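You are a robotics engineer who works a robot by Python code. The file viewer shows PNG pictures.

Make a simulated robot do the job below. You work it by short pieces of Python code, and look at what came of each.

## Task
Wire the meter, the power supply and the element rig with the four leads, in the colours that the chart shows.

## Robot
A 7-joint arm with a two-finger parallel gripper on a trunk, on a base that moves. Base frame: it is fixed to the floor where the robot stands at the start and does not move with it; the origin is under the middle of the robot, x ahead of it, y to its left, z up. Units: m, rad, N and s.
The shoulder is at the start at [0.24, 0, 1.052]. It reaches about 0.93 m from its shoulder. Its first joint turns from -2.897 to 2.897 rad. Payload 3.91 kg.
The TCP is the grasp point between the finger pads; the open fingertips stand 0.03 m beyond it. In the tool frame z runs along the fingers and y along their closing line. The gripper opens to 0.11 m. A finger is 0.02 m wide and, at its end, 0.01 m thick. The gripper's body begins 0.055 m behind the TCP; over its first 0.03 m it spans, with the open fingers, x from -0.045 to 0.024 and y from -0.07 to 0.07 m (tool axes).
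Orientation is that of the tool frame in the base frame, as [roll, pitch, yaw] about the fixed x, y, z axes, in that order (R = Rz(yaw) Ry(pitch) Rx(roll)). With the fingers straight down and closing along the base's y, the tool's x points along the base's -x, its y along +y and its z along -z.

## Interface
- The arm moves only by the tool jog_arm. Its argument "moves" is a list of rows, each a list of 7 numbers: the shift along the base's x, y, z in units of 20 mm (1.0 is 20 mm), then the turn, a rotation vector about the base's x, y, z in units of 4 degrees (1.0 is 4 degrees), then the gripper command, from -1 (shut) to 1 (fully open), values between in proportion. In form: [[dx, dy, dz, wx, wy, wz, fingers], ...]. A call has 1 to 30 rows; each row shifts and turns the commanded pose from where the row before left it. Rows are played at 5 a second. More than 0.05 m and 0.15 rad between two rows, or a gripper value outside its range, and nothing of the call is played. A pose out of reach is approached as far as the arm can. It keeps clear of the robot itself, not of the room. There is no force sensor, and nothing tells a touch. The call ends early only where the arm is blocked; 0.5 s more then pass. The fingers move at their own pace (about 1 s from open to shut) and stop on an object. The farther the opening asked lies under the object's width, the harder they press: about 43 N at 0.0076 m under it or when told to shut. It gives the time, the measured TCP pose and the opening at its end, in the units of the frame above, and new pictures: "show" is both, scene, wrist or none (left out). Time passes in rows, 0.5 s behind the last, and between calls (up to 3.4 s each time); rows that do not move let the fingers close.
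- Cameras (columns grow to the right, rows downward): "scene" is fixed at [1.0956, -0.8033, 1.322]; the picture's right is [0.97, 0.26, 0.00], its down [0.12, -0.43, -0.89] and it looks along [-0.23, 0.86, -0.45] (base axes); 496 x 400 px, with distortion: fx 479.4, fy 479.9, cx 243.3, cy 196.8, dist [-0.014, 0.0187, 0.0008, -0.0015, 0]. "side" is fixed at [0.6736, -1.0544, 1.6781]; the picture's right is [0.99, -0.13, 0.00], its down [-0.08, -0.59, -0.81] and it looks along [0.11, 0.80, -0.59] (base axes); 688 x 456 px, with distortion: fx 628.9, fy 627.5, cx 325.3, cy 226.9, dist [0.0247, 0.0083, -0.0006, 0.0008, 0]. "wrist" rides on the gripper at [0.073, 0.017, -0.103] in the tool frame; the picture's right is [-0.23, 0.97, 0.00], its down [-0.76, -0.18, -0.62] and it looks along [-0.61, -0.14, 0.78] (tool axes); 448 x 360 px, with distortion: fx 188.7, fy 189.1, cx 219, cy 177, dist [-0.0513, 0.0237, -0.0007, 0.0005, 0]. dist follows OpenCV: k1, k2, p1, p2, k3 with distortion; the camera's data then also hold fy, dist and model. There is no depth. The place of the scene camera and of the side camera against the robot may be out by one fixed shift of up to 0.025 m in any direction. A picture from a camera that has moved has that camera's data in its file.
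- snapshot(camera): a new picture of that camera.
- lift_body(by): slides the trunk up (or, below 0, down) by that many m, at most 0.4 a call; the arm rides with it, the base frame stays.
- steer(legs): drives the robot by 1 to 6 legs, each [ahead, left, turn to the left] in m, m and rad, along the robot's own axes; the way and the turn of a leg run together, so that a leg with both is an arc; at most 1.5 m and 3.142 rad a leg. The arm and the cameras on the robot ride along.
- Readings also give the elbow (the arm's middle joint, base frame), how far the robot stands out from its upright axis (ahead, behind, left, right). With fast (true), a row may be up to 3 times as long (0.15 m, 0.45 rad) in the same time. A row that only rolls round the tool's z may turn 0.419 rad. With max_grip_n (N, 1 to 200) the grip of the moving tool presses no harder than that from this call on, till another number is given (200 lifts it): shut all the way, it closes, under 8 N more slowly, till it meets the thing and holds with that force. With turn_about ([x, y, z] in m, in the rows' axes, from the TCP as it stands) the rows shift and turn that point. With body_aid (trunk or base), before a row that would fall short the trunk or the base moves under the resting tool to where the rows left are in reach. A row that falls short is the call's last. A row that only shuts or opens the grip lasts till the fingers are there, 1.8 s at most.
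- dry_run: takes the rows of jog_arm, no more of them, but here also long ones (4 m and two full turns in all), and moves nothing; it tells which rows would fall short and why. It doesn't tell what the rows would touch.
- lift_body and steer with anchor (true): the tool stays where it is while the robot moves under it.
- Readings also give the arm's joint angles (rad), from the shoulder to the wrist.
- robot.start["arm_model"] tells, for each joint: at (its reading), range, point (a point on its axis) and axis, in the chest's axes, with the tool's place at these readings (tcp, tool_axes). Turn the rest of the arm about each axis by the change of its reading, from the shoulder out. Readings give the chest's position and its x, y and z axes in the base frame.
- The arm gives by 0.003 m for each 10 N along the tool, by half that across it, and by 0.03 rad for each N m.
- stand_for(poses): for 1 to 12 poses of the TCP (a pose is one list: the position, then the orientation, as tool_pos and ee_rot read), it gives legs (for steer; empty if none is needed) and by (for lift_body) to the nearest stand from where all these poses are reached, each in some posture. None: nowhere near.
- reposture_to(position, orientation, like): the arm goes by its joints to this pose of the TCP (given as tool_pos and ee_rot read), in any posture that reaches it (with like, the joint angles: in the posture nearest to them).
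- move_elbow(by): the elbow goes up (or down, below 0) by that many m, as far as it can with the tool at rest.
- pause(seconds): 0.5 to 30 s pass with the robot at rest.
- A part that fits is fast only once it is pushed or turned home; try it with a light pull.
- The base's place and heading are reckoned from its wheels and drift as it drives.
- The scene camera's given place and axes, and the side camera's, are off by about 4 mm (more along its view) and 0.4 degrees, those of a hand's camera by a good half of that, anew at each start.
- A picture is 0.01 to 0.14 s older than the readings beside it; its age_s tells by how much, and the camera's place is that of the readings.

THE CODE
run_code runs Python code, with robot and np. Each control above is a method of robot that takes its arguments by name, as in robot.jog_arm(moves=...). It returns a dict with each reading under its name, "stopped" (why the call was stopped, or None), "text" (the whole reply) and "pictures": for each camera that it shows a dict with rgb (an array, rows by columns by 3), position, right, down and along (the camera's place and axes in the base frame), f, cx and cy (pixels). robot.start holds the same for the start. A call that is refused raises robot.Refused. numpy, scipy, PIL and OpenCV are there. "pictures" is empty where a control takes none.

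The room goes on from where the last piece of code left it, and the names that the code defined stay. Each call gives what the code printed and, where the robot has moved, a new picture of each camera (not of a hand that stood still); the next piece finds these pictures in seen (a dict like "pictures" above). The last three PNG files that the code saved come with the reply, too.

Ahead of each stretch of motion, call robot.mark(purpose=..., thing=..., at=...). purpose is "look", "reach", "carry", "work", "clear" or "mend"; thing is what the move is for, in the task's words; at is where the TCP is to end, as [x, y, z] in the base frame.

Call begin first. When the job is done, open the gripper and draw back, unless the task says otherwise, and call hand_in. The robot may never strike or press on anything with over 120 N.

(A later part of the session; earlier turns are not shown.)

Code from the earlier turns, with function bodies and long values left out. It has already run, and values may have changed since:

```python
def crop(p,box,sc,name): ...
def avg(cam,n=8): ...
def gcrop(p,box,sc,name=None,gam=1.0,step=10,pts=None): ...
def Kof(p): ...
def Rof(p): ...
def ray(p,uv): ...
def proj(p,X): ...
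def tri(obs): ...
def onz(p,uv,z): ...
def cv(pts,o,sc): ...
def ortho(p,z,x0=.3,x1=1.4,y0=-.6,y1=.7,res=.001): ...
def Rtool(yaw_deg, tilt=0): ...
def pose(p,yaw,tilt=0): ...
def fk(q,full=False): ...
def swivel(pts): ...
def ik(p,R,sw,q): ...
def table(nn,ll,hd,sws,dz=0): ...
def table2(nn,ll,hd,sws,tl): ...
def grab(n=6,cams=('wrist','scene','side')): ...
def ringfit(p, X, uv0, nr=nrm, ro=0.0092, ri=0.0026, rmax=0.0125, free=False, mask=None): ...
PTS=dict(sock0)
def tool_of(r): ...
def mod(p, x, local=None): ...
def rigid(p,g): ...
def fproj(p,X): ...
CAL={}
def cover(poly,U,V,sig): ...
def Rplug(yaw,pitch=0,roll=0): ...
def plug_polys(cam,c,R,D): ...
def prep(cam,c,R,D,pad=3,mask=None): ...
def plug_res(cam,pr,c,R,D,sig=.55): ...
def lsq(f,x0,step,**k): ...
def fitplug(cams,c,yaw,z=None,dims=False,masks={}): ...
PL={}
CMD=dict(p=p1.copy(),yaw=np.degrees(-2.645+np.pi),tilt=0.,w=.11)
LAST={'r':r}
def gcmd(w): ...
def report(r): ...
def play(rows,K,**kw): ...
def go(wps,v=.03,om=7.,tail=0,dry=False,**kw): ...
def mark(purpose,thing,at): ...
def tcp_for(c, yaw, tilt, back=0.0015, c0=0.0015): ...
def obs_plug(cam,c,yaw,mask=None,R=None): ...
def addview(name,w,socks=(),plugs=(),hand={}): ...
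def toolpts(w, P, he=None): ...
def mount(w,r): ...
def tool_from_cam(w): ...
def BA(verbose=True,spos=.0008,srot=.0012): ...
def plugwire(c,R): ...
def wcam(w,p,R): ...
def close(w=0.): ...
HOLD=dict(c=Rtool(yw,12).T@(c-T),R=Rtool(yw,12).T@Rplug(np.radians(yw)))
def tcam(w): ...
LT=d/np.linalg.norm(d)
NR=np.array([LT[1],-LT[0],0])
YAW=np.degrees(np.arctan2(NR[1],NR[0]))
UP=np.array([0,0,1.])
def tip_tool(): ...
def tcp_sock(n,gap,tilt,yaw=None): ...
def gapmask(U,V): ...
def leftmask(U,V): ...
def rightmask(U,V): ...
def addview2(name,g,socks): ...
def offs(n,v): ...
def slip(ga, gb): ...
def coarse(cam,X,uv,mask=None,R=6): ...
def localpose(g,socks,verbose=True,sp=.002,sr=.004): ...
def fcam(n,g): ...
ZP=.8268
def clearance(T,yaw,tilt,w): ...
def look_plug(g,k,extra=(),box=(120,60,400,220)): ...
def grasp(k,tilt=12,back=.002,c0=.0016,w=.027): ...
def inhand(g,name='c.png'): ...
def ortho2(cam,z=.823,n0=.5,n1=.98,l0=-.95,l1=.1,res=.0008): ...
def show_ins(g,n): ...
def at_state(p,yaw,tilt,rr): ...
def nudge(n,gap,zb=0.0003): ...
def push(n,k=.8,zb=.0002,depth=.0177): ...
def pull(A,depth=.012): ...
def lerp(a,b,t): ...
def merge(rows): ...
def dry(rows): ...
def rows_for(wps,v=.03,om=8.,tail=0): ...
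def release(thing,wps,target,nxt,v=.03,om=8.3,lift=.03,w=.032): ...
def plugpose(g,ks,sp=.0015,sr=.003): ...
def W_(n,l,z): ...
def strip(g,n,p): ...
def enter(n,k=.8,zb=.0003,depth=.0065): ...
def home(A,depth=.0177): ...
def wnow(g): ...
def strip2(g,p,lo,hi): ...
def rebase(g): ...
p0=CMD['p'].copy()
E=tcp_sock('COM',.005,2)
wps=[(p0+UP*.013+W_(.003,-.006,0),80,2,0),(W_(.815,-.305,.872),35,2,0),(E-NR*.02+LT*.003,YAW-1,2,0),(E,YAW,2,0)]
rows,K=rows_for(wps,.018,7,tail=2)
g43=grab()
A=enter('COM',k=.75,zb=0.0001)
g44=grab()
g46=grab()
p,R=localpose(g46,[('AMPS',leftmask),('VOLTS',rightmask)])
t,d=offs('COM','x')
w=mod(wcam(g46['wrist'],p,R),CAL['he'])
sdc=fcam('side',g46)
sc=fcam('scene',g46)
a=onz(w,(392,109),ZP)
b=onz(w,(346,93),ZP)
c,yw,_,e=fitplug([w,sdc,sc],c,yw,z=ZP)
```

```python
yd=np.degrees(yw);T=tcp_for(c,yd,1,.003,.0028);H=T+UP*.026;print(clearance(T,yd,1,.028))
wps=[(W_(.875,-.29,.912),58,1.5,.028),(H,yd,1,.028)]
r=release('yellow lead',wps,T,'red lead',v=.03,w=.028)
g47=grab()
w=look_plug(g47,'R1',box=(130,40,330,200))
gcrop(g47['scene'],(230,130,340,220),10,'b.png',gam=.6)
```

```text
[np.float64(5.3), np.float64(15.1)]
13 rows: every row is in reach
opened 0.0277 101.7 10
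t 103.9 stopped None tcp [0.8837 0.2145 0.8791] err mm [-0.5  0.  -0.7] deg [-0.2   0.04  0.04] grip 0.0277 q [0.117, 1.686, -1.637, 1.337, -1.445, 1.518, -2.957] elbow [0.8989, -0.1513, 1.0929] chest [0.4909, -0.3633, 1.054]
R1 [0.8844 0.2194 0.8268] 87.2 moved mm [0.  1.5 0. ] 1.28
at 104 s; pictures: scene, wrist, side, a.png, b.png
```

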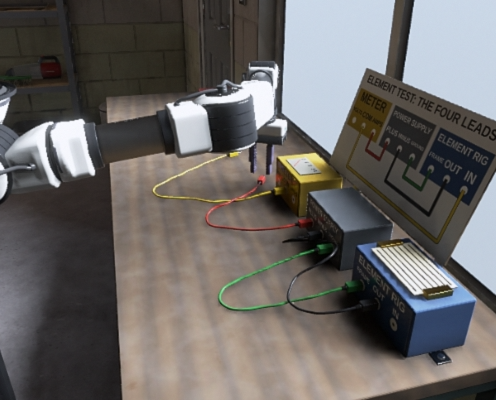

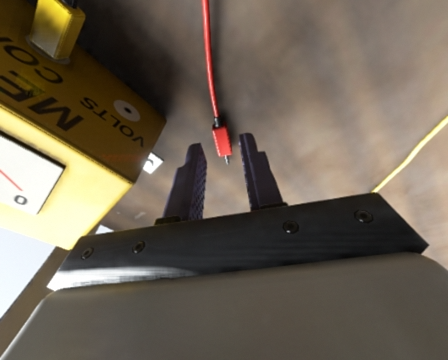

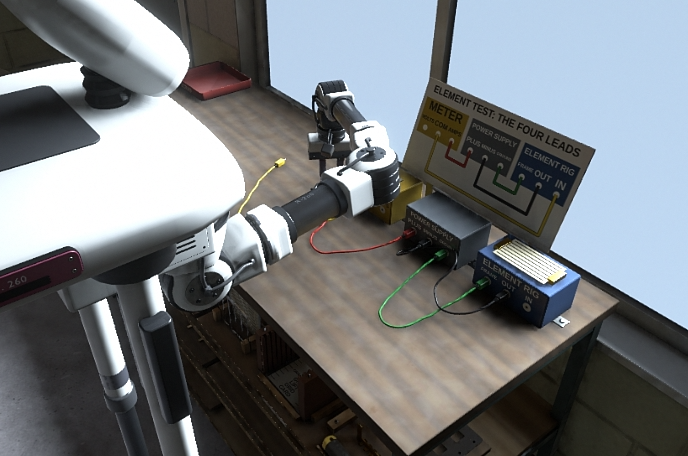

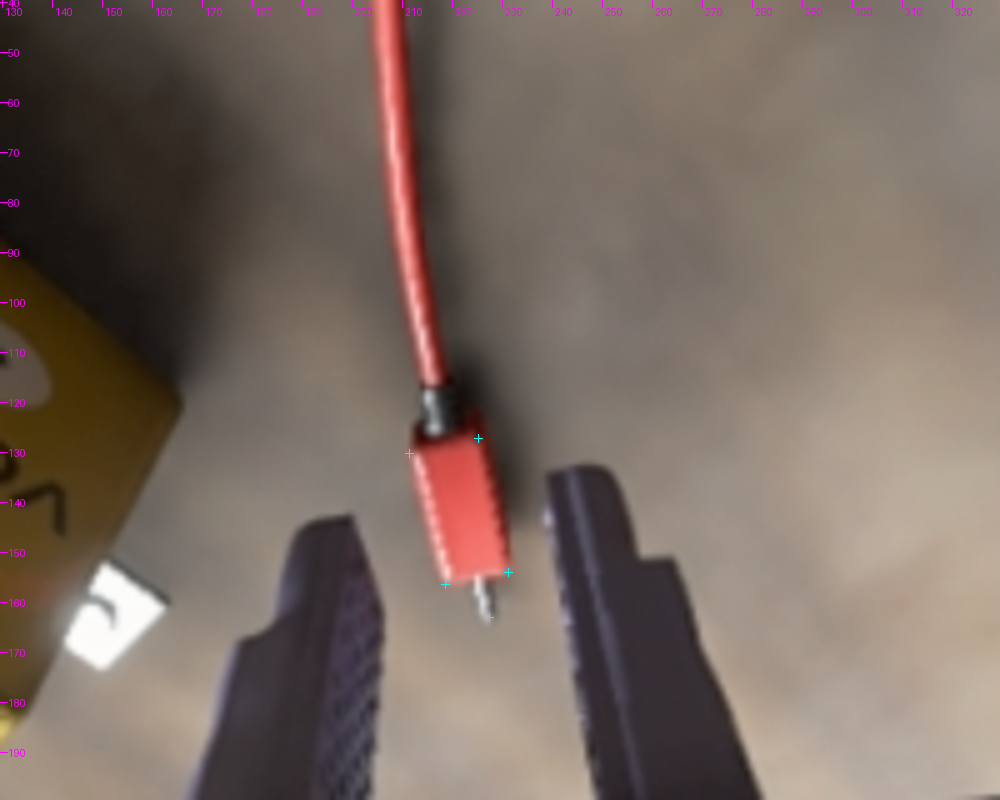

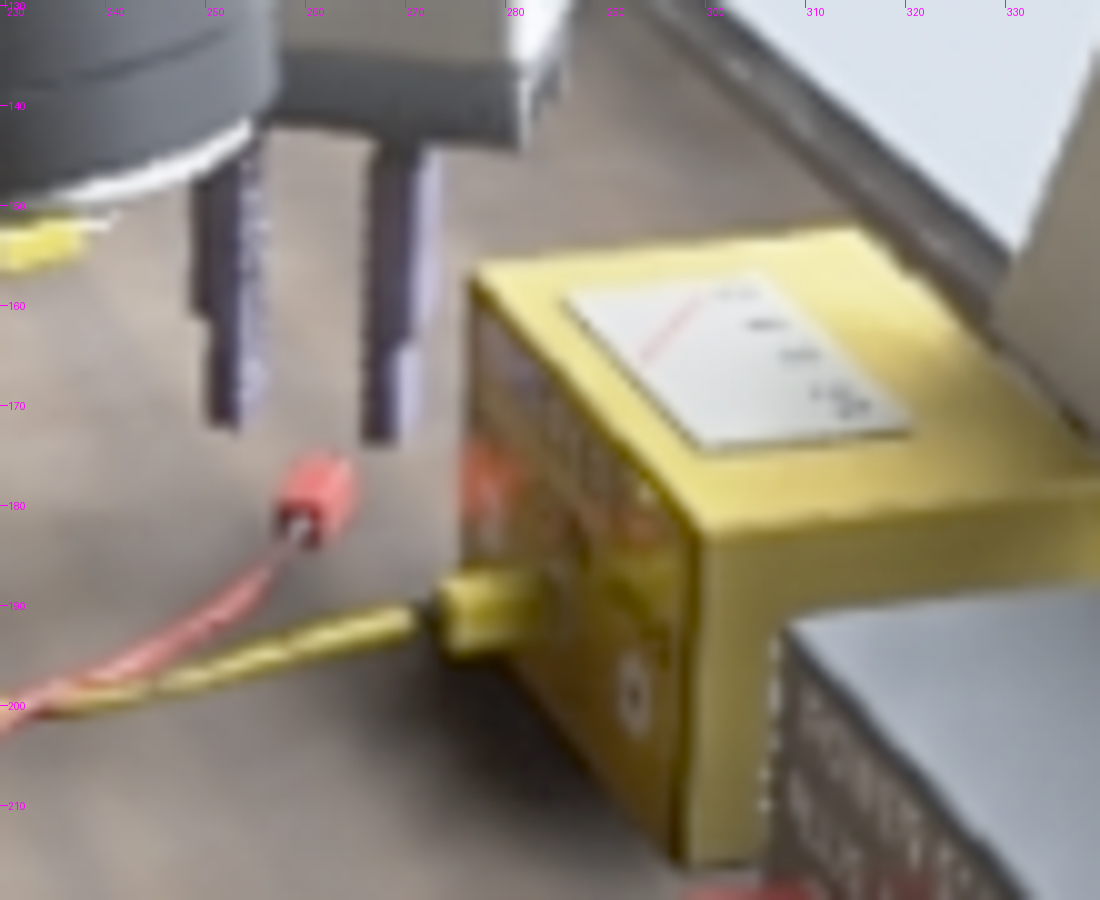

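```python
PL['R1']=(PL['R1'][0]-[0,.0005,0],np.radians(86.8))
r=grasp('R1',tilt=1,back=.003,c0=.003,w=.026)
g48=grab()
p,R=localpose(g48,[('VOLTS',None)],sp=.001,sr=.002);c,yw=PL['R1'];print('tip in plug axes',Rplug(yw).T@(p+R@[0,0,.03]-c)*1e3)
hc=Rtool(CMD['yaw'],1).T@(c-p);hc[1]=0;print(hc,HOLD['c']);HOLD['c']=hc
x=inhand(g48,'a.png')
```

```text
clear [np.float64(5.5), np.float64(16.3)]
t 105.6 stopped None tcp [0.8845 0.2158 0.8552] err mm [0.3 0.4 1.2] deg [-0.25  0.05 -0.19] grip 0.0117 q [0.113, 1.656, -1.663, 1.335, -1.47, 1.487, -2.944] elbow [0.8993, -0.1464, 1.08] chest [0.4909, -0.3633, 1.054]
  VOLTS [109.1 123.2] [1.36 1.94] 0.85 3.5
  cost 0.6 tool-cmd (ahead,left,up) [ 0.2  -0.39  0.43] rot deg [-0.15  0.16 -0.15]
tip in plug axes [-3.287  -0.3503 -2.3938]
[-0.0032  0.      0.0277] [-0.003  -0.      0.0272]
in hand: plug further forward by mm [-0.28]
at 106 s; pictures: scene, wrist, side, a.png
```

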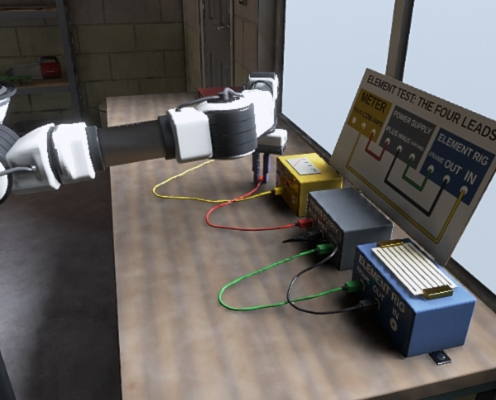

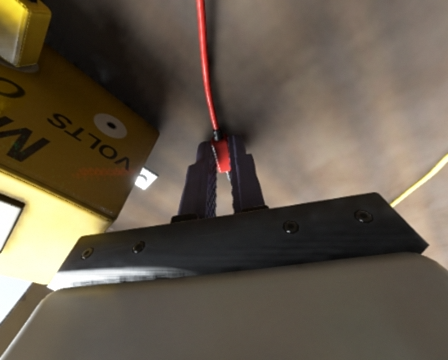

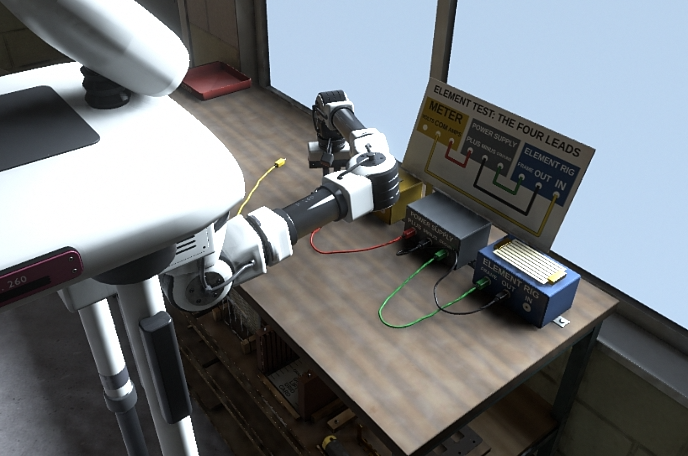

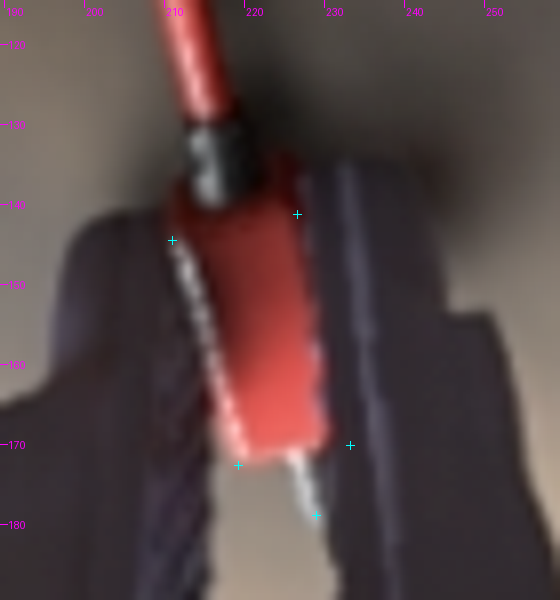

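```python
HOLD['c']=HOLD['c']-HOLD['R'][:,0]*.0002
p0=CMD['p'].copy();E=tcp_sock('AMPS',.005,1)
wps=[(p0+UP*.028+W_(-.006,0,0),83,1,0),(W_(.852,-.285,.908),50,1,0),(W_(.846,-.375,.903),YAW-2,1,0),(E-NR*.014+UP*.002,YAW,1,0),(E,YAW,1,0)]
rows,K=rows_for(wps,.02,7,tail=2);dry(rows)
print([clearance(q[:3],q[3],q[4],.012) for q in LAST['Q']])
mark('carry','red lead',tcp_sock('AMPS',-.013,1))
r=play(rows,K)
g49=grab()
gcrop(g49['wrist'],(0,0,448,230),3,'c.png',gam=.7)
gcrop(g49['scene'],(140,140,360,320),6,'a.png',gam=.7)
localpose(g49,[('AMPS',gapmask),('VOLTS',None)]);offs('AMPS','x');show_ins(g49,'AMPS')
```

```text
17 rows: every row is in reach
[[np.float64(5.5), np.float64(21.0)], [np.float64(17.6), np.float64(22.7)], [np.float64(35.8), np.float64(26.2)], [np.float64(45.6), np.float64(25.5)], [np.float64(51.8), np.float64(21.0)], [np.float64(56.3), np.float64(20.8)], [np.float64(59.4), np.float64(27.1)], [np.float64(60.7), np.float64(34.2)], [np.float64(62.3), np.float64(40.1)], [np.float64(64.5), np.float64(44.2)], [np.float64(66.5), np.float64(46.7)], [np.float64(65.8), np.float64(46.6)], [np.float64(60.7), np.float64(44.5)], [np.float64(48.8), np.float64(42.3)], [np.float64(37.7), np.float64(31.1)], [np.float64(34.6), np.float64(24.6)]]
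t 109.3 stopped None tcp [0.9494 0.0654 0.8798] err mm [-2.4 -0.4 -0.2] deg [-0.1   0.11  0.07] grip 0.0117 q [0.545, 1.751, -1.653, 1.698, -1.415, 1.461, -2.007] elbow [0.9353, -0.3003, 1.1145] chest [0.4909, -0.3633, 1.054]
  AMPS [229.5 184.9] [ 0.47 -0.14] 0.67 1.8
  VOLTS [342.5 165.2] [-0.24  0.03] 0.67 2.7
  cost 0.2 tool-cmd (ahead,left,up) [-2.22  0.5   0.16] rot deg [0.05 0.12 0.06]
socket minus tip: ahead,left,up mm [ 7.2736 -0.5579 -0.1026] pin dir [ 1.      0.0011 -0.0021]
at 109 s; pictures: scene, wrist, side, c.png, a.png, b.png
```

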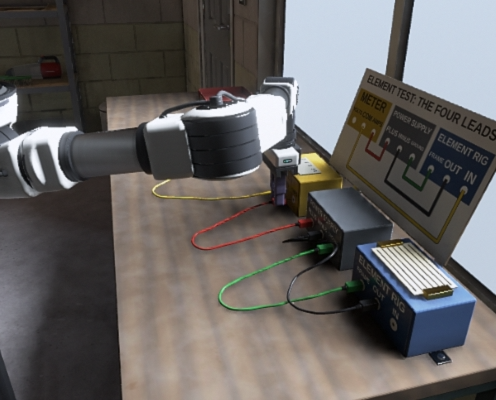

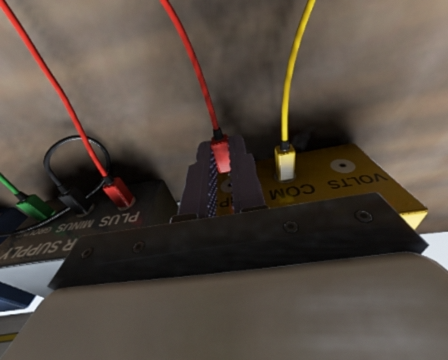

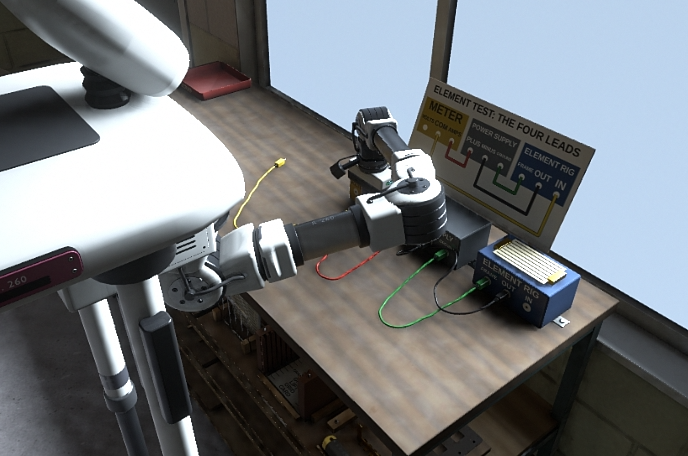

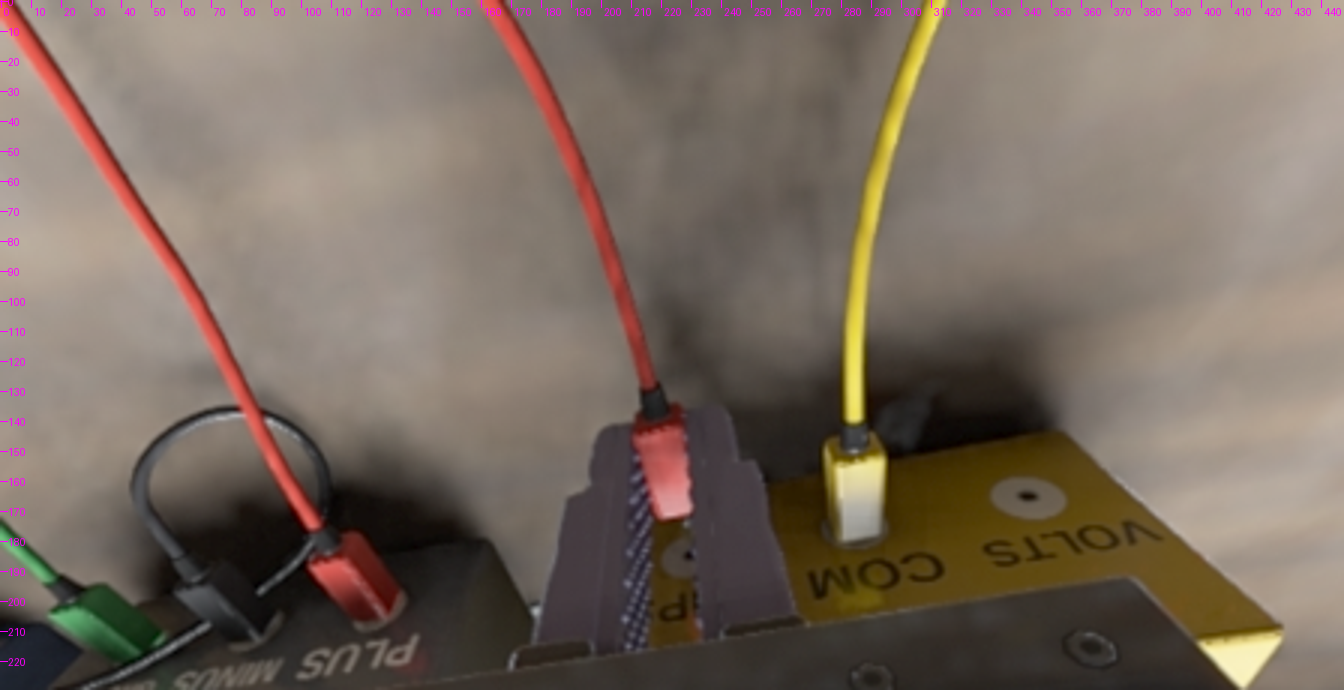

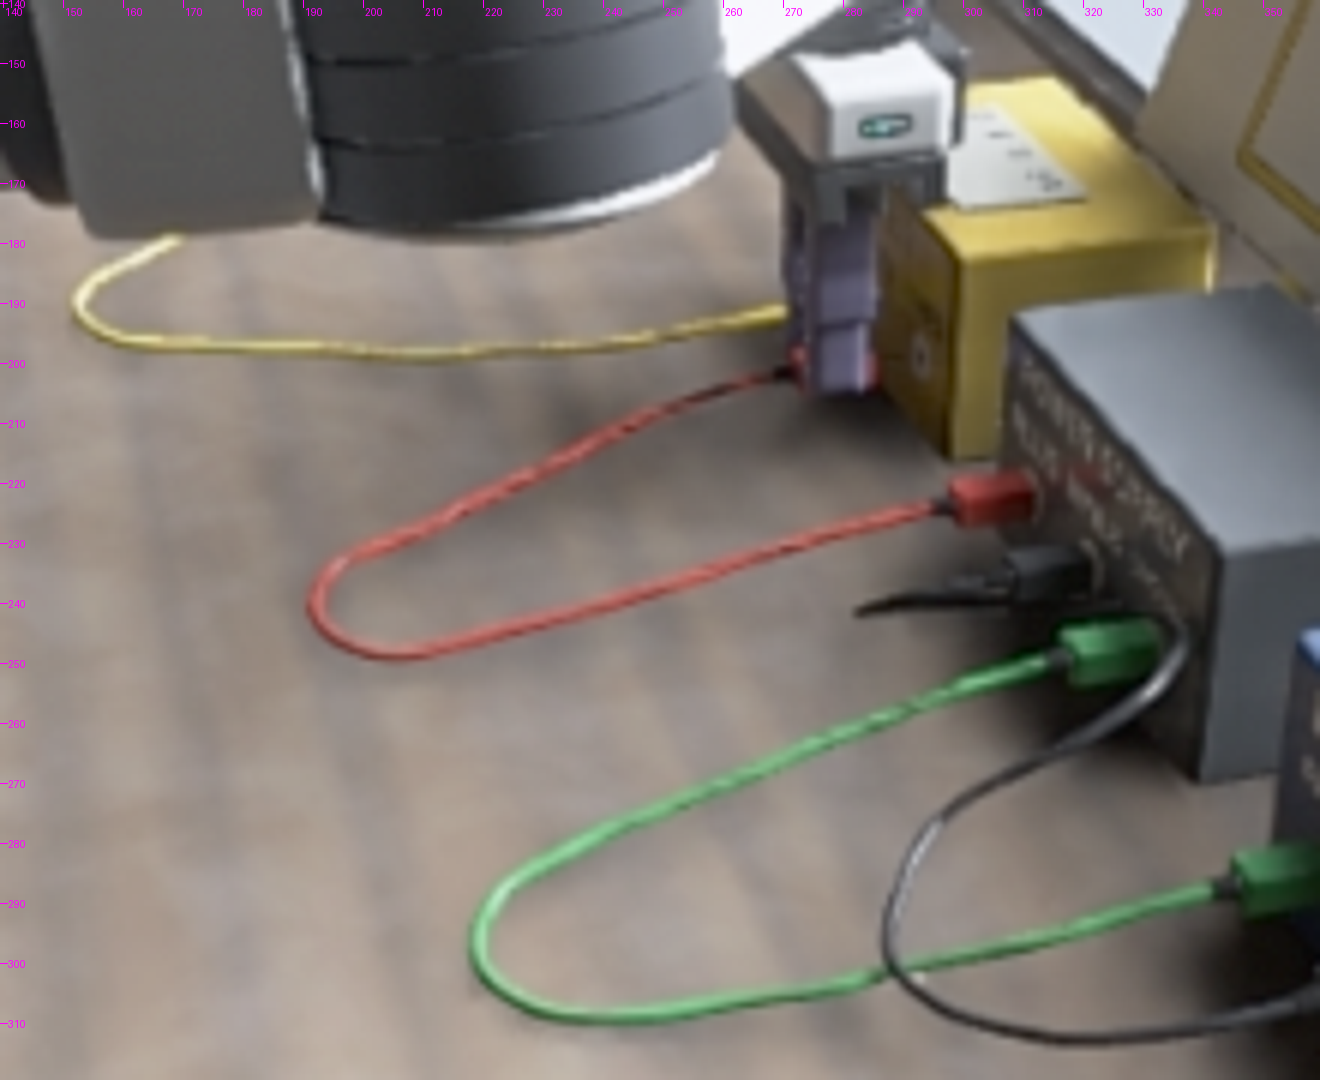

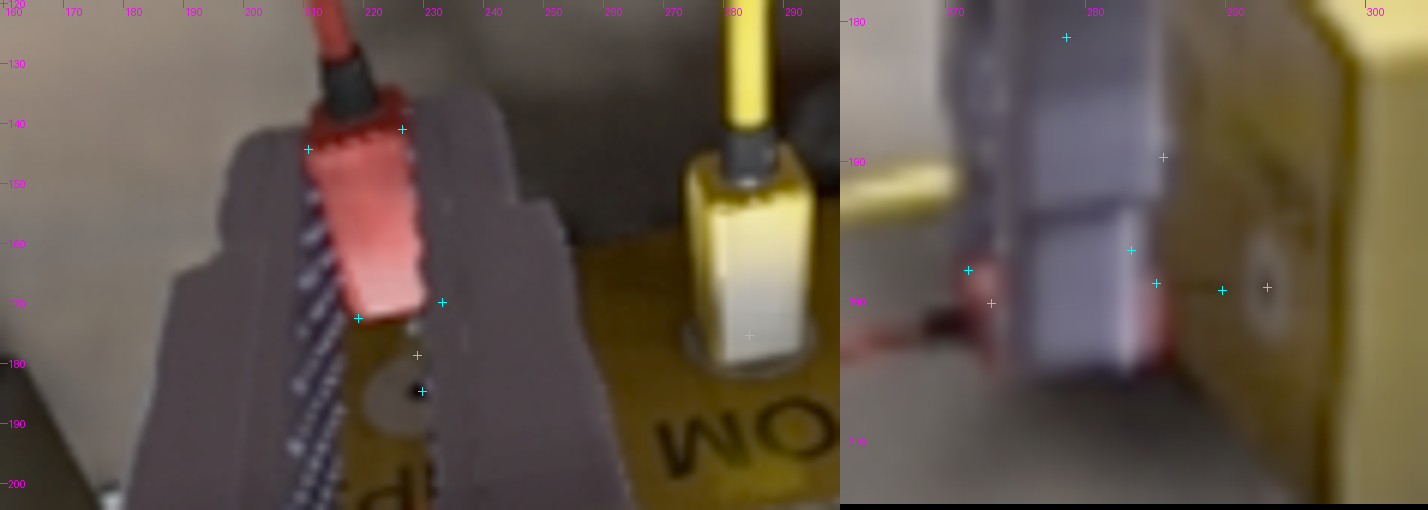

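```python
mark('work','red lead',tcp_sock('AMPS',-.013,1))
A=enter('AMPS',k=.7,zb=0.0001,depth=.006)
g50=grab()
localpose(g50,[('VOLTS',None)]);t,d=offs('AMPS','x')
if d@NR<-.0035:
    home(A,.0168)
    g51=grab()
    localpose(g51,[('VOLTS',None)]);t,d=offs('AMPS','x');show_ins(g51,'AMPS')
else: show_ins(g50,'AMPS')
```

```text
socket minus tip: ahead,left,up mm [ 7.2736 -0.5579 -0.1026] pin dir [ 1.      0.0011 -0.0021]
t 110.6 stopped None tcp [0.962  0.0709 0.88  ] err mm [-1.7 -0.9  0.2] deg [-0.29  0.46  0.07] grip 0.0117 q [0.525, 1.745, -1.655, 1.642, -1.41, 1.471, -2.046] elbow [0.937, -0.2885, 1.1156] chest [0.4909, -0.3633, 1.054]
  VOLTS [346.7 150.9] [-0.78  1.28] 0.69 2.8
  cost 0.1 tool-cmd (ahead,left,up) [-2.01  0.65  0.05] rot deg [0.02 0.46 0.07]
socket minus tip: ahead,left,up mm [-6.0434 -0.3081  0.3306] pin dir [ 1.      0.0013 -0.0081]
t 111.6 stopped None tcp [0.9691 0.0748 0.8806] err mm [-4.  -2.2  0.8] deg [-0.72  1.01  0.13] grip 0.0117 q [0.508, 1.74, -1.658, 1.599, -1.4, 1.484, -2.072] elbow [0.9346, -0.2849, 1.1084] chest [0.4904, -0.3624, 1.0533]
  VOLTS [348.9 142.4] [-1.29  2.46] 0.67 3.1
  cost 0.4 tool-cmd (ahead,left,up) [-5.22  1.15 -0.34] rot deg [-0.07  1.03  0.13]
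socket minus tip: ahead,left,up mm [-13.3553  -0.7921   1.0158] pin dir [ 0.9998  0.0023 -0.018 ]
at 112 s; pictures: scene, wrist, side, b.png
```

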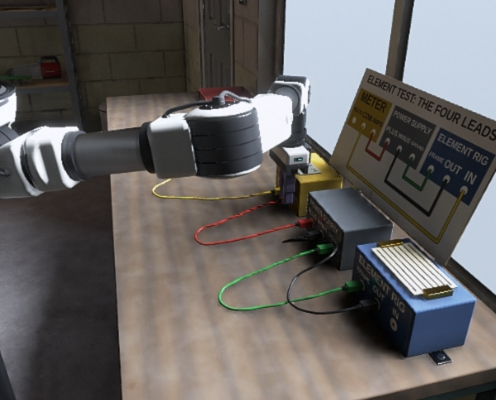

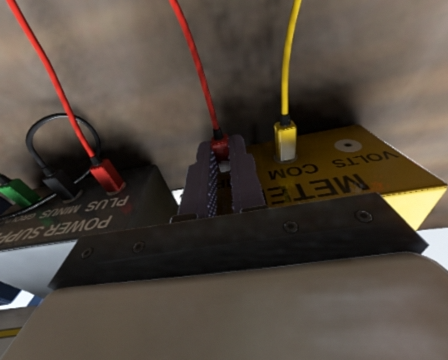

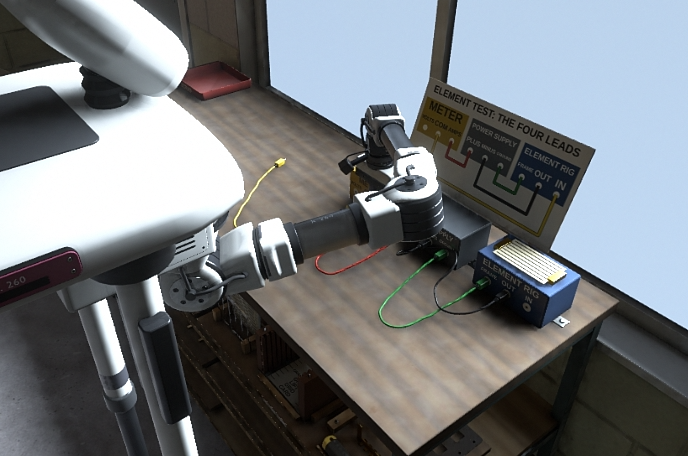

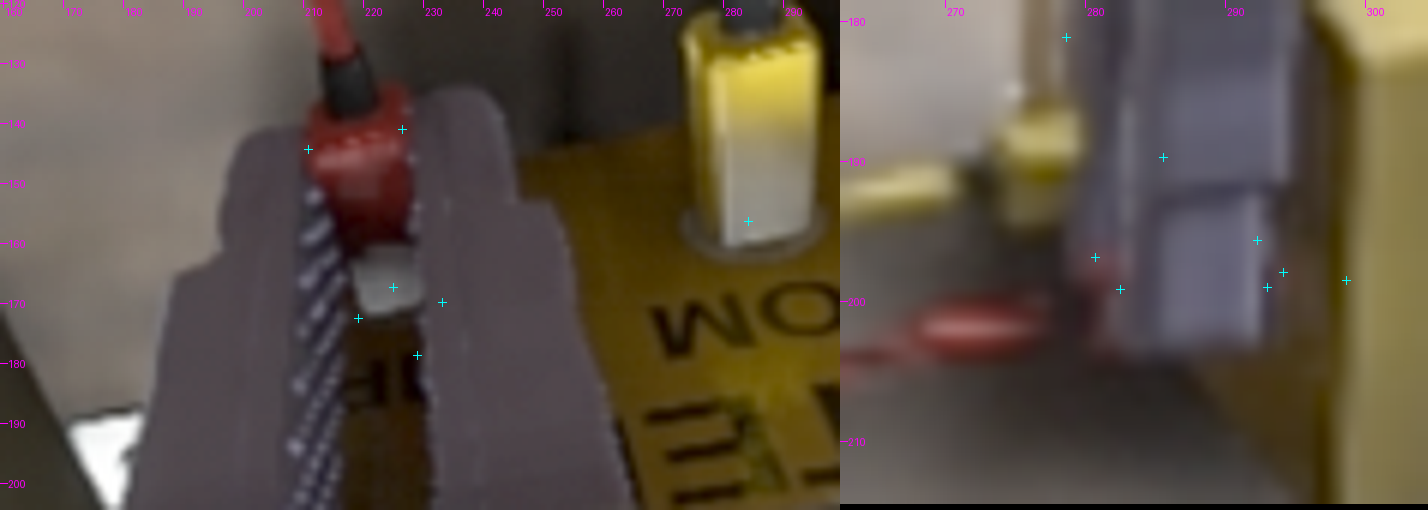

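```python
pull(A,.0112)
g52=grab()
localpose(g52,[('VOLTS',None)]);t,d=offs('AMPS','x')
sdc=fcam('side',g52)
gcrop(sdc,(225,145,305,235),10,'a.png')
A_=onz(sdc,(279.5,162.3),ZP);B_=onz(sdc,(272,168),ZP);yw=np.arctan2(*(A_-B_)[1::-1])
c,yw,_,e=fitplug([sdc],A_,yw,z=ZP);PL['Y1']=(c,yw);PTS['Y1c']=c.copy();print(c,np.degrees(yw),c@NR,c@LT,e)
rr=LAST['r'];Cc=np.array(rr['chest position']);Ra=np.array(rr['chest axes']).T;qn=np.array(rr['joint angles']);print(swivel(fk(qn,True)[2]))
for tl in(12,15,18):
    for nm,P,y in[('Y1',tcp_for(c,np.degrees(yw),tl),np.degrees(yw)),('IN',PTS['IN']-NR*.012-Rtool(YAW,tl)[:,2]*.028,YAW)]:
        print(tl,nm,[ik(Ra.T@(P-Cc),Ra.T@Rtool(y,tl),sw,qn.copy()) for sw in(80,)])
```

```text
t 112.3 stopped None tcp [0.9688 0.0746 0.8802] err mm [0.6 0.3 0.4] deg [-0.18  0.26  0.07] grip 0.0117 q [0.517, 1.744, -1.656, 1.618, -1.412, 1.471, -2.058] elbow [0.9339, -0.2834, 1.1128] chest [0.4918, -0.3622, 1.0547]
  VOLTS [347.6 144.2] [-0.04  0.57] 0.66 3.0
  cost 0.0 tool-cmd (ahead,left,up) [-0.5   0.66  0.13] rot deg [-0.    0.26  0.1 ]
socket minus tip: ahead,left,up mm [-12.8463  -0.3213   0.1469] pin dir [ 1.      0.0017 -0.0045]
[0.7707 0.3736 0.8268] 46.77759813190123 0.8554959369507087 -0.0410634055075377 0.8788364838755922
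79.46929443754559
12 Y1 [array([-0.3618,  1.6511, -1.7262,  0.9659, -1.5947,  1.3772, -2.122 ])]
12 IN [array([ 1.289 ,  1.7297, -1.6573,  1.6249, -1.4842,  1.2782, -2.8098])]
15 Y1 [array([-0.3348,  1.6536, -1.725 ,  1.0388, -1.6516,  1.3517, -2.0656])]
15 IN [array([ 1.3211,  1.7286, -1.6571,  1.6691, -1.5109,  1.2234, -2.7909])]
18 Y1 [array([-0.3112,  1.6546, -1.7246,  1.1052, -1.7112,  1.3303, -2.0104])]
18 IN [array([ 1.3523,  1.7266, -1.6581,  1.7114, -1.5406,  1.1686, -2.7713])]
at 112 s; pictures: scene, wrist, side, a.png
```

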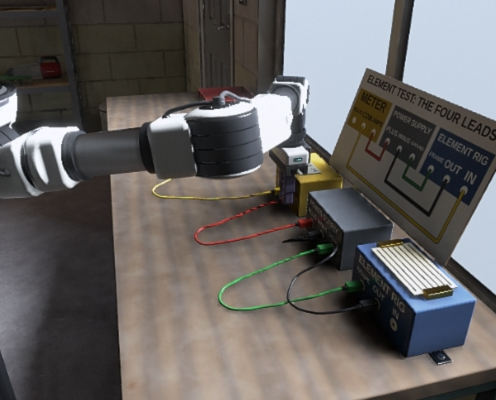

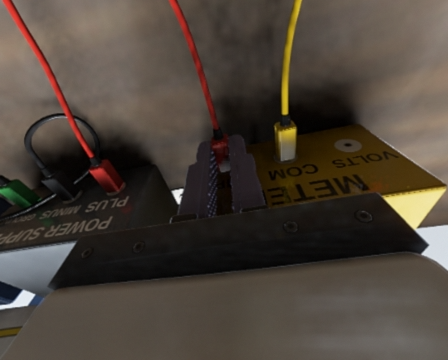

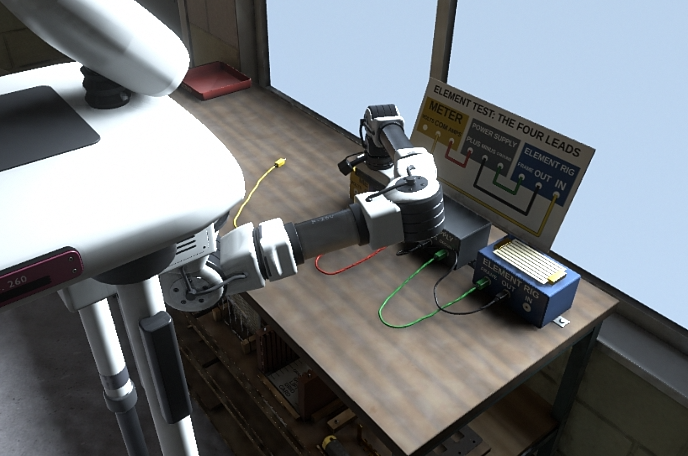

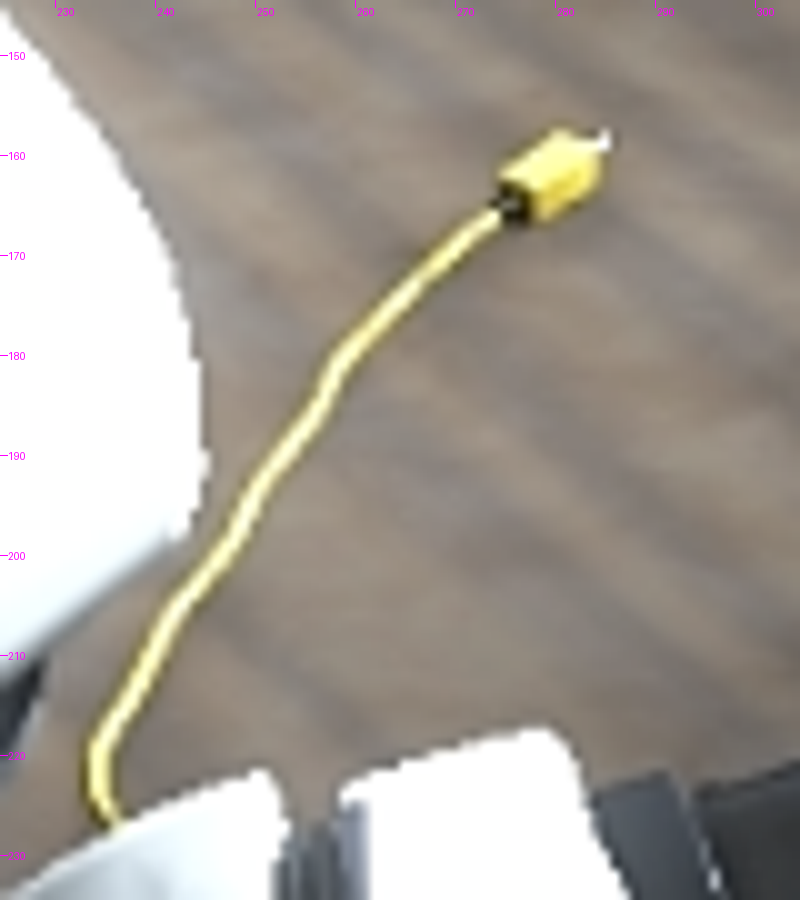

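```python
yd=np.degrees(yw);T=tcp_for(c,yd,12,.0025,.0016);H=T-Rtool(yd,12)[:,2]*.028
wps=[(W_(.865,-.31,.925),33,4,.032),(W_(.845,-.12,.912),43,10,.032),(H,yd,12,.032)]
r=release('red lead',wps,T,'yellow lead',v=.035,w=.028)
g53=grab()
w=look_plug(g53,'Y1',box=(130,40,330,200))
gcrop(g53['scene'],(240,160,350,260),10,'b.png',gam=.6)
```

```text
16 rows: every row is in reach
opened 0.0277 113.7 13
t 116.4 stopped None tcp [0.764  0.3636 0.8822] err mm [2.9 0.3 1. ] deg [-0.29  0.07  0.21] grip 0.0318 q [-0.347, 1.7, -1.721, 0.997, -1.557, 1.408, -2.119] elbow [0.7922, -0.0214, 1.0941] chest [0.4915, -0.3624, 1.0547]
Y1 [0.7707 0.3742 0.8268] 46.0 moved mm [-0.   0.6  0. ] 0.97
at 116 s; pictures: scene, wrist, side, a.png, b.png
```

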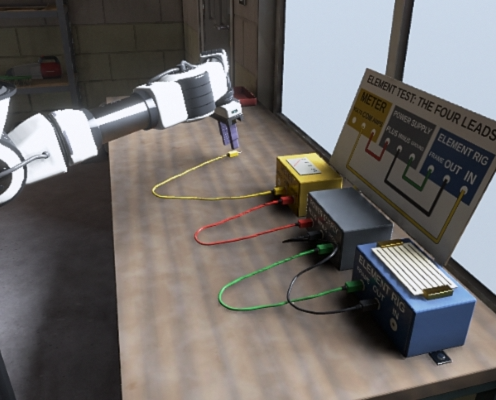

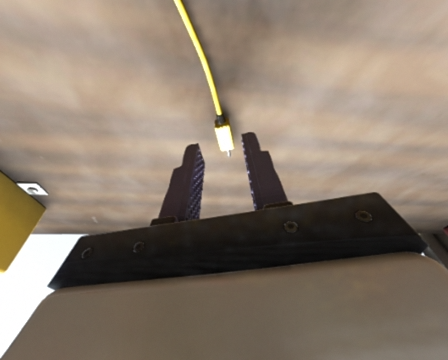

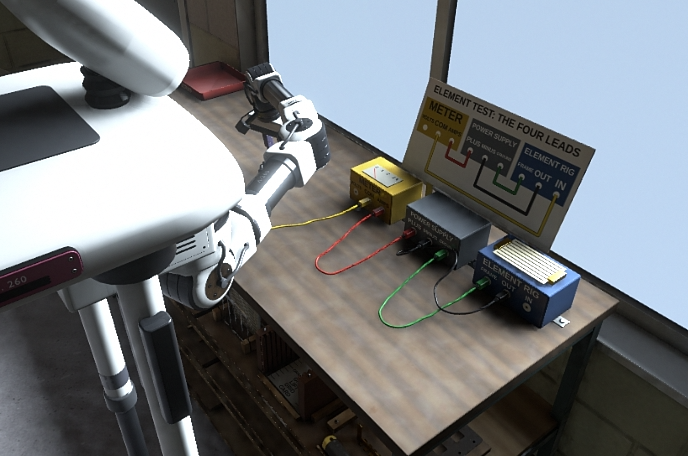

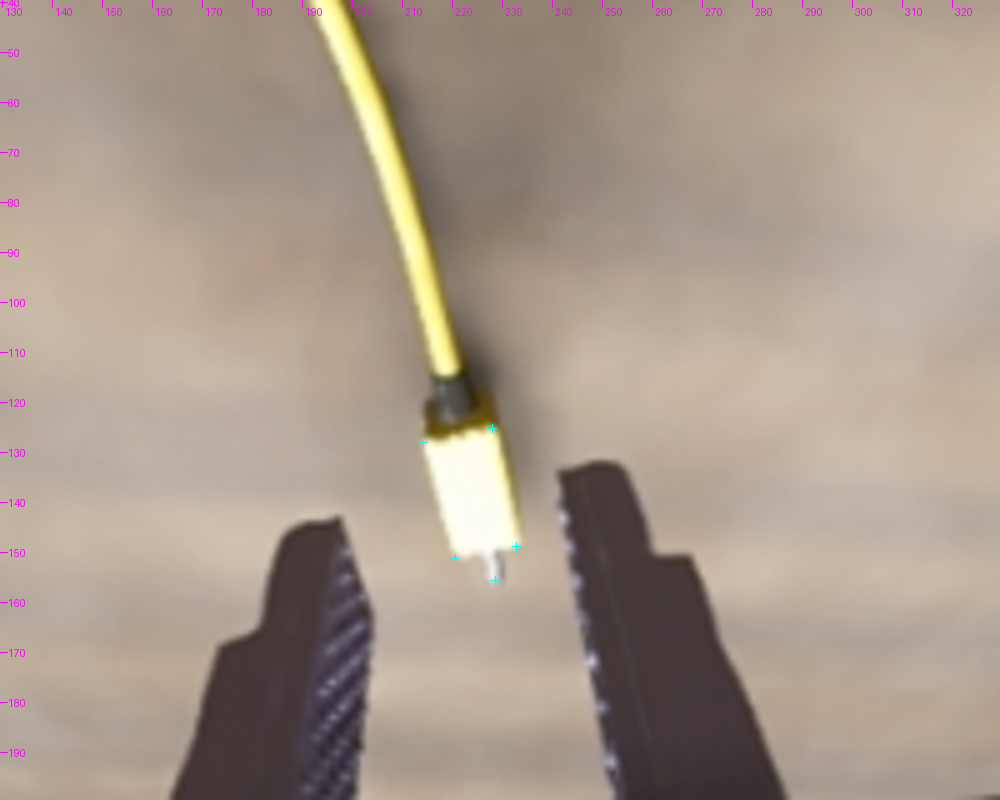

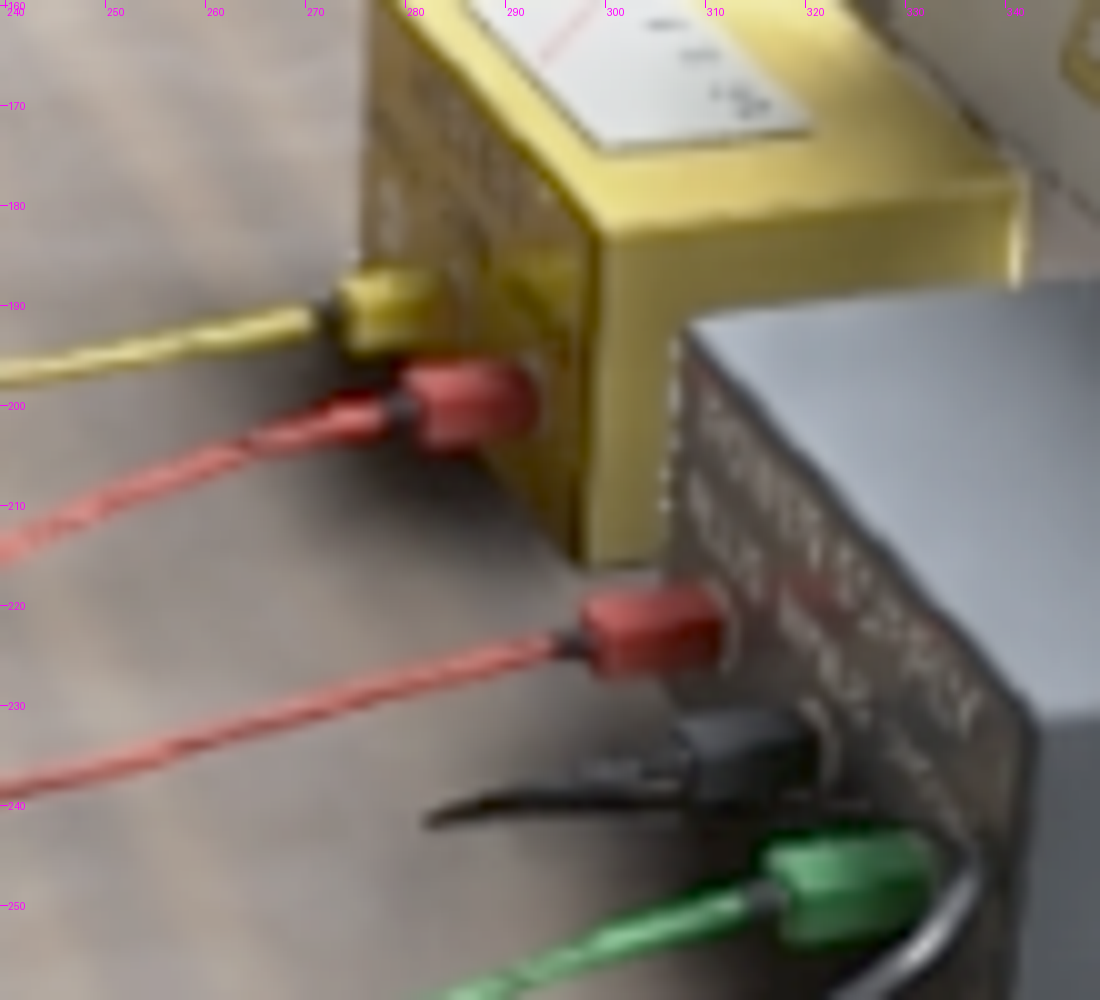

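```python
rebase(g53)
r=grasp('Y1',tilt=12,back=.003,c0=.0015)
g54=grab();x=inhand(g54,'a.png')
print(tool_from_cam(wnow(g54))[0]-CMD['p'])
```

```text
rebase mm [2.1 0.4 0.3]
clear [np.float64(169.7), np.float64(206.1)]
t 118.3 stopped None tcp [0.7636 0.3684 0.8538] err mm [-1.   0.4  0.1] deg [-0.2  -0.09 -0.13] grip 0.0117 q [-0.37, 1.662, -1.744, 0.96, -1.576, 1.377, -2.108] elbow [0.7869, -0.0178, 1.08] chest [0.4915, -0.3624, 1.0547]
in hand: plug further forward by mm [0.22]
[-0.0008  0.0007 -0.0001]
at 118 s; pictures: scene, wrist, side, a.png
```

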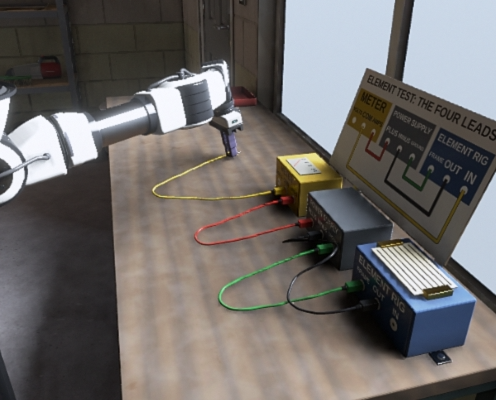

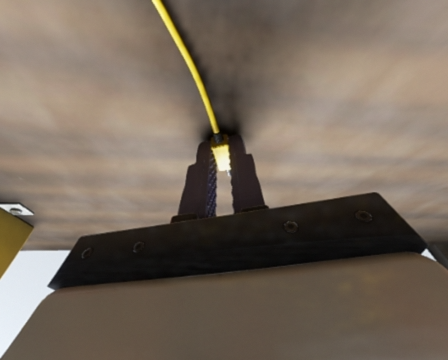

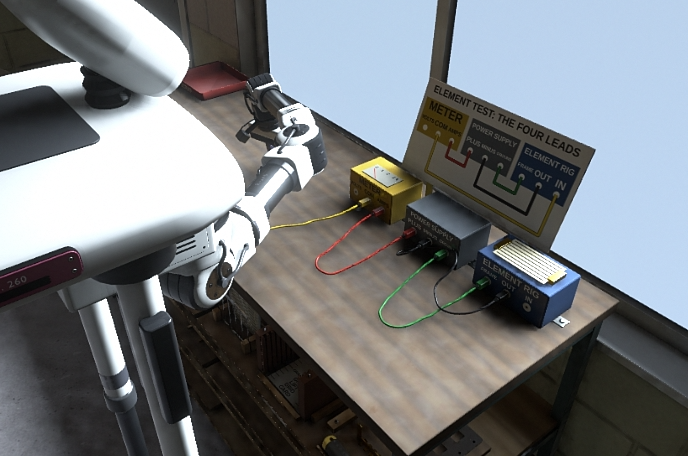

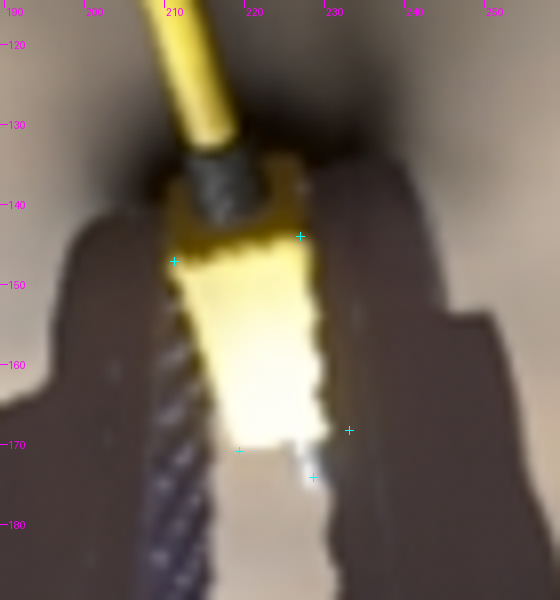

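```python
p0=CMD['p'].copy()
wps=[(W_(.838,-.065,.925),44,12,0),(W_(.82,-.20,1.065),36,12,0),(W_(.81,-.41,1.125),YAW,12,0),(W_(.81,-.66,1.095),YAW-8,12,0)]
rows,K=rows_for(wps,.035,7)
if dry(rows):
    mark('carry','yellow lead',tcp_sock('IN',-.013,12))
    r=play(rows,K)
    g55=grab(3)
    gcrop(g55['scene'],(140,60,420,340),4,'a.png',gam=.7)
```

```text
23 rows: every row is in reach
t 123.3 stopped None tcp [ 1.0243 -0.1903  1.0953] err mm [-2.8  1.3  0.3] deg [0.13 0.07 0.08] grip 0.0117 q [1.218, 1.834, -1.105, 1.864, -1.328, 1.784, -2.271] elbow [0.8567, -0.5182, 1.158] chest [0.4908, -0.3638, 1.0513]
at 123 s; pictures: scene, wrist, side, a.png
```

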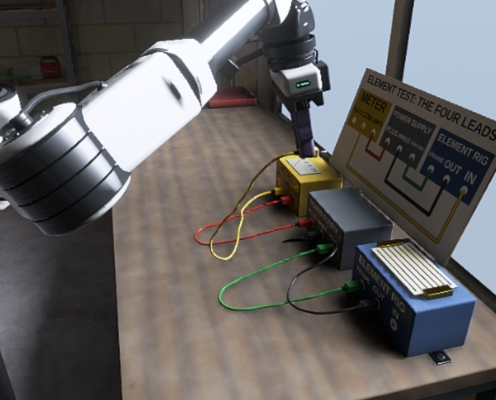

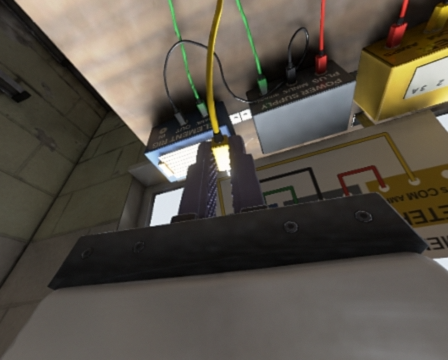

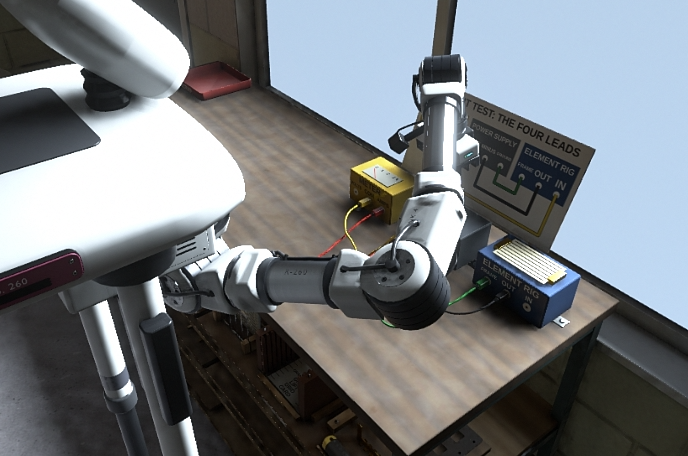

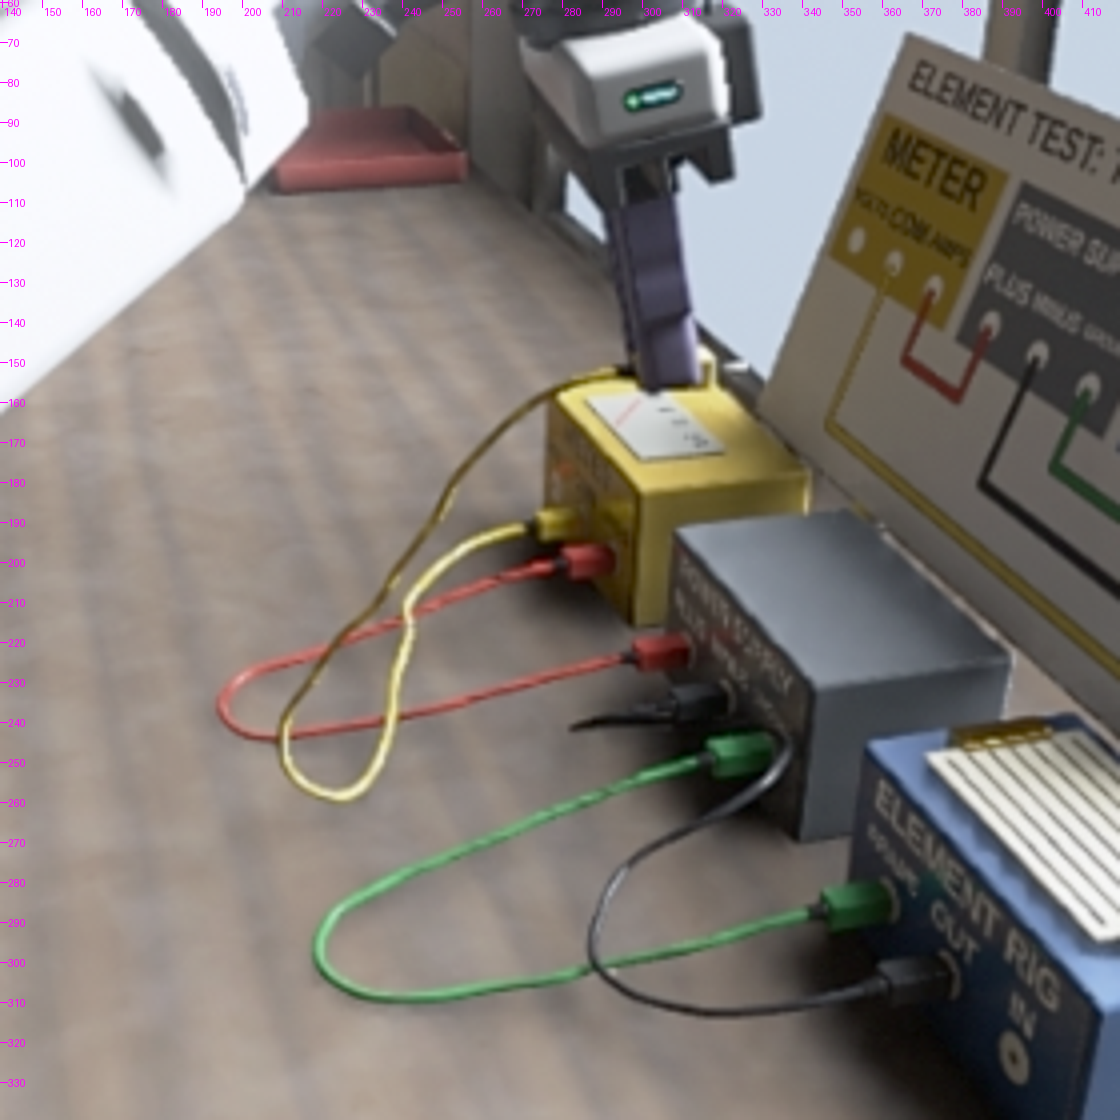

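```python
E=tcp_sock('IN',.006,12)
wps=[(W_(.812,-.765,1.03),YAW-8,12,0),(W_(.822,-.808,.925),YAW-3,12,0),(E-NR*.018+UP*.002,YAW,12,0),(E,YAW,12,0)]
rows,K=rows_for(wps,.026,7,tail=2)
if dry(rows):
    r=play(rows,K)
    g56=grab()
    gcrop(g56['scene'],(140,140,440,370),4,'a.png',gam=.7)
    gcrop(g56['wrist'],(0,0,448,230),3,'c.png',gam=.7)
    localpose(g56,[('IN',gapmask)]);offs('IN','x');show_ins(g56,'IN')
```

```text
16 rows: every row is in reach
t 126.7 stopped None tcp [ 1.1396 -0.2972  0.8789] err mm [-2.9 -1.2 -0.3] deg [-0.07  0.06 -0.11] grip 0.0117 q [1.358, 1.543, -1.478, 1.717, -1.658, 1.47, -2.786] elbow [0.8406, -0.5658, 1.0428] chest [0.4909, -0.3631, 1.0526]
  IN [229.6 180.5] [-0.68  0.95] 0.6 2.8
  cost 0.1 tool-cmd (ahead,left,up) [-3.02  1.44 -0.92] rot deg [0.03 0.08 0.01]
socket minus tip: ahead,left,up mm [ 9.0643 -1.4626  0.9722] pin dir [ 1.      0.0001 -0.0015]
at 127 s; pictures: scene, wrist, side, a.png, c.png, b.png
```

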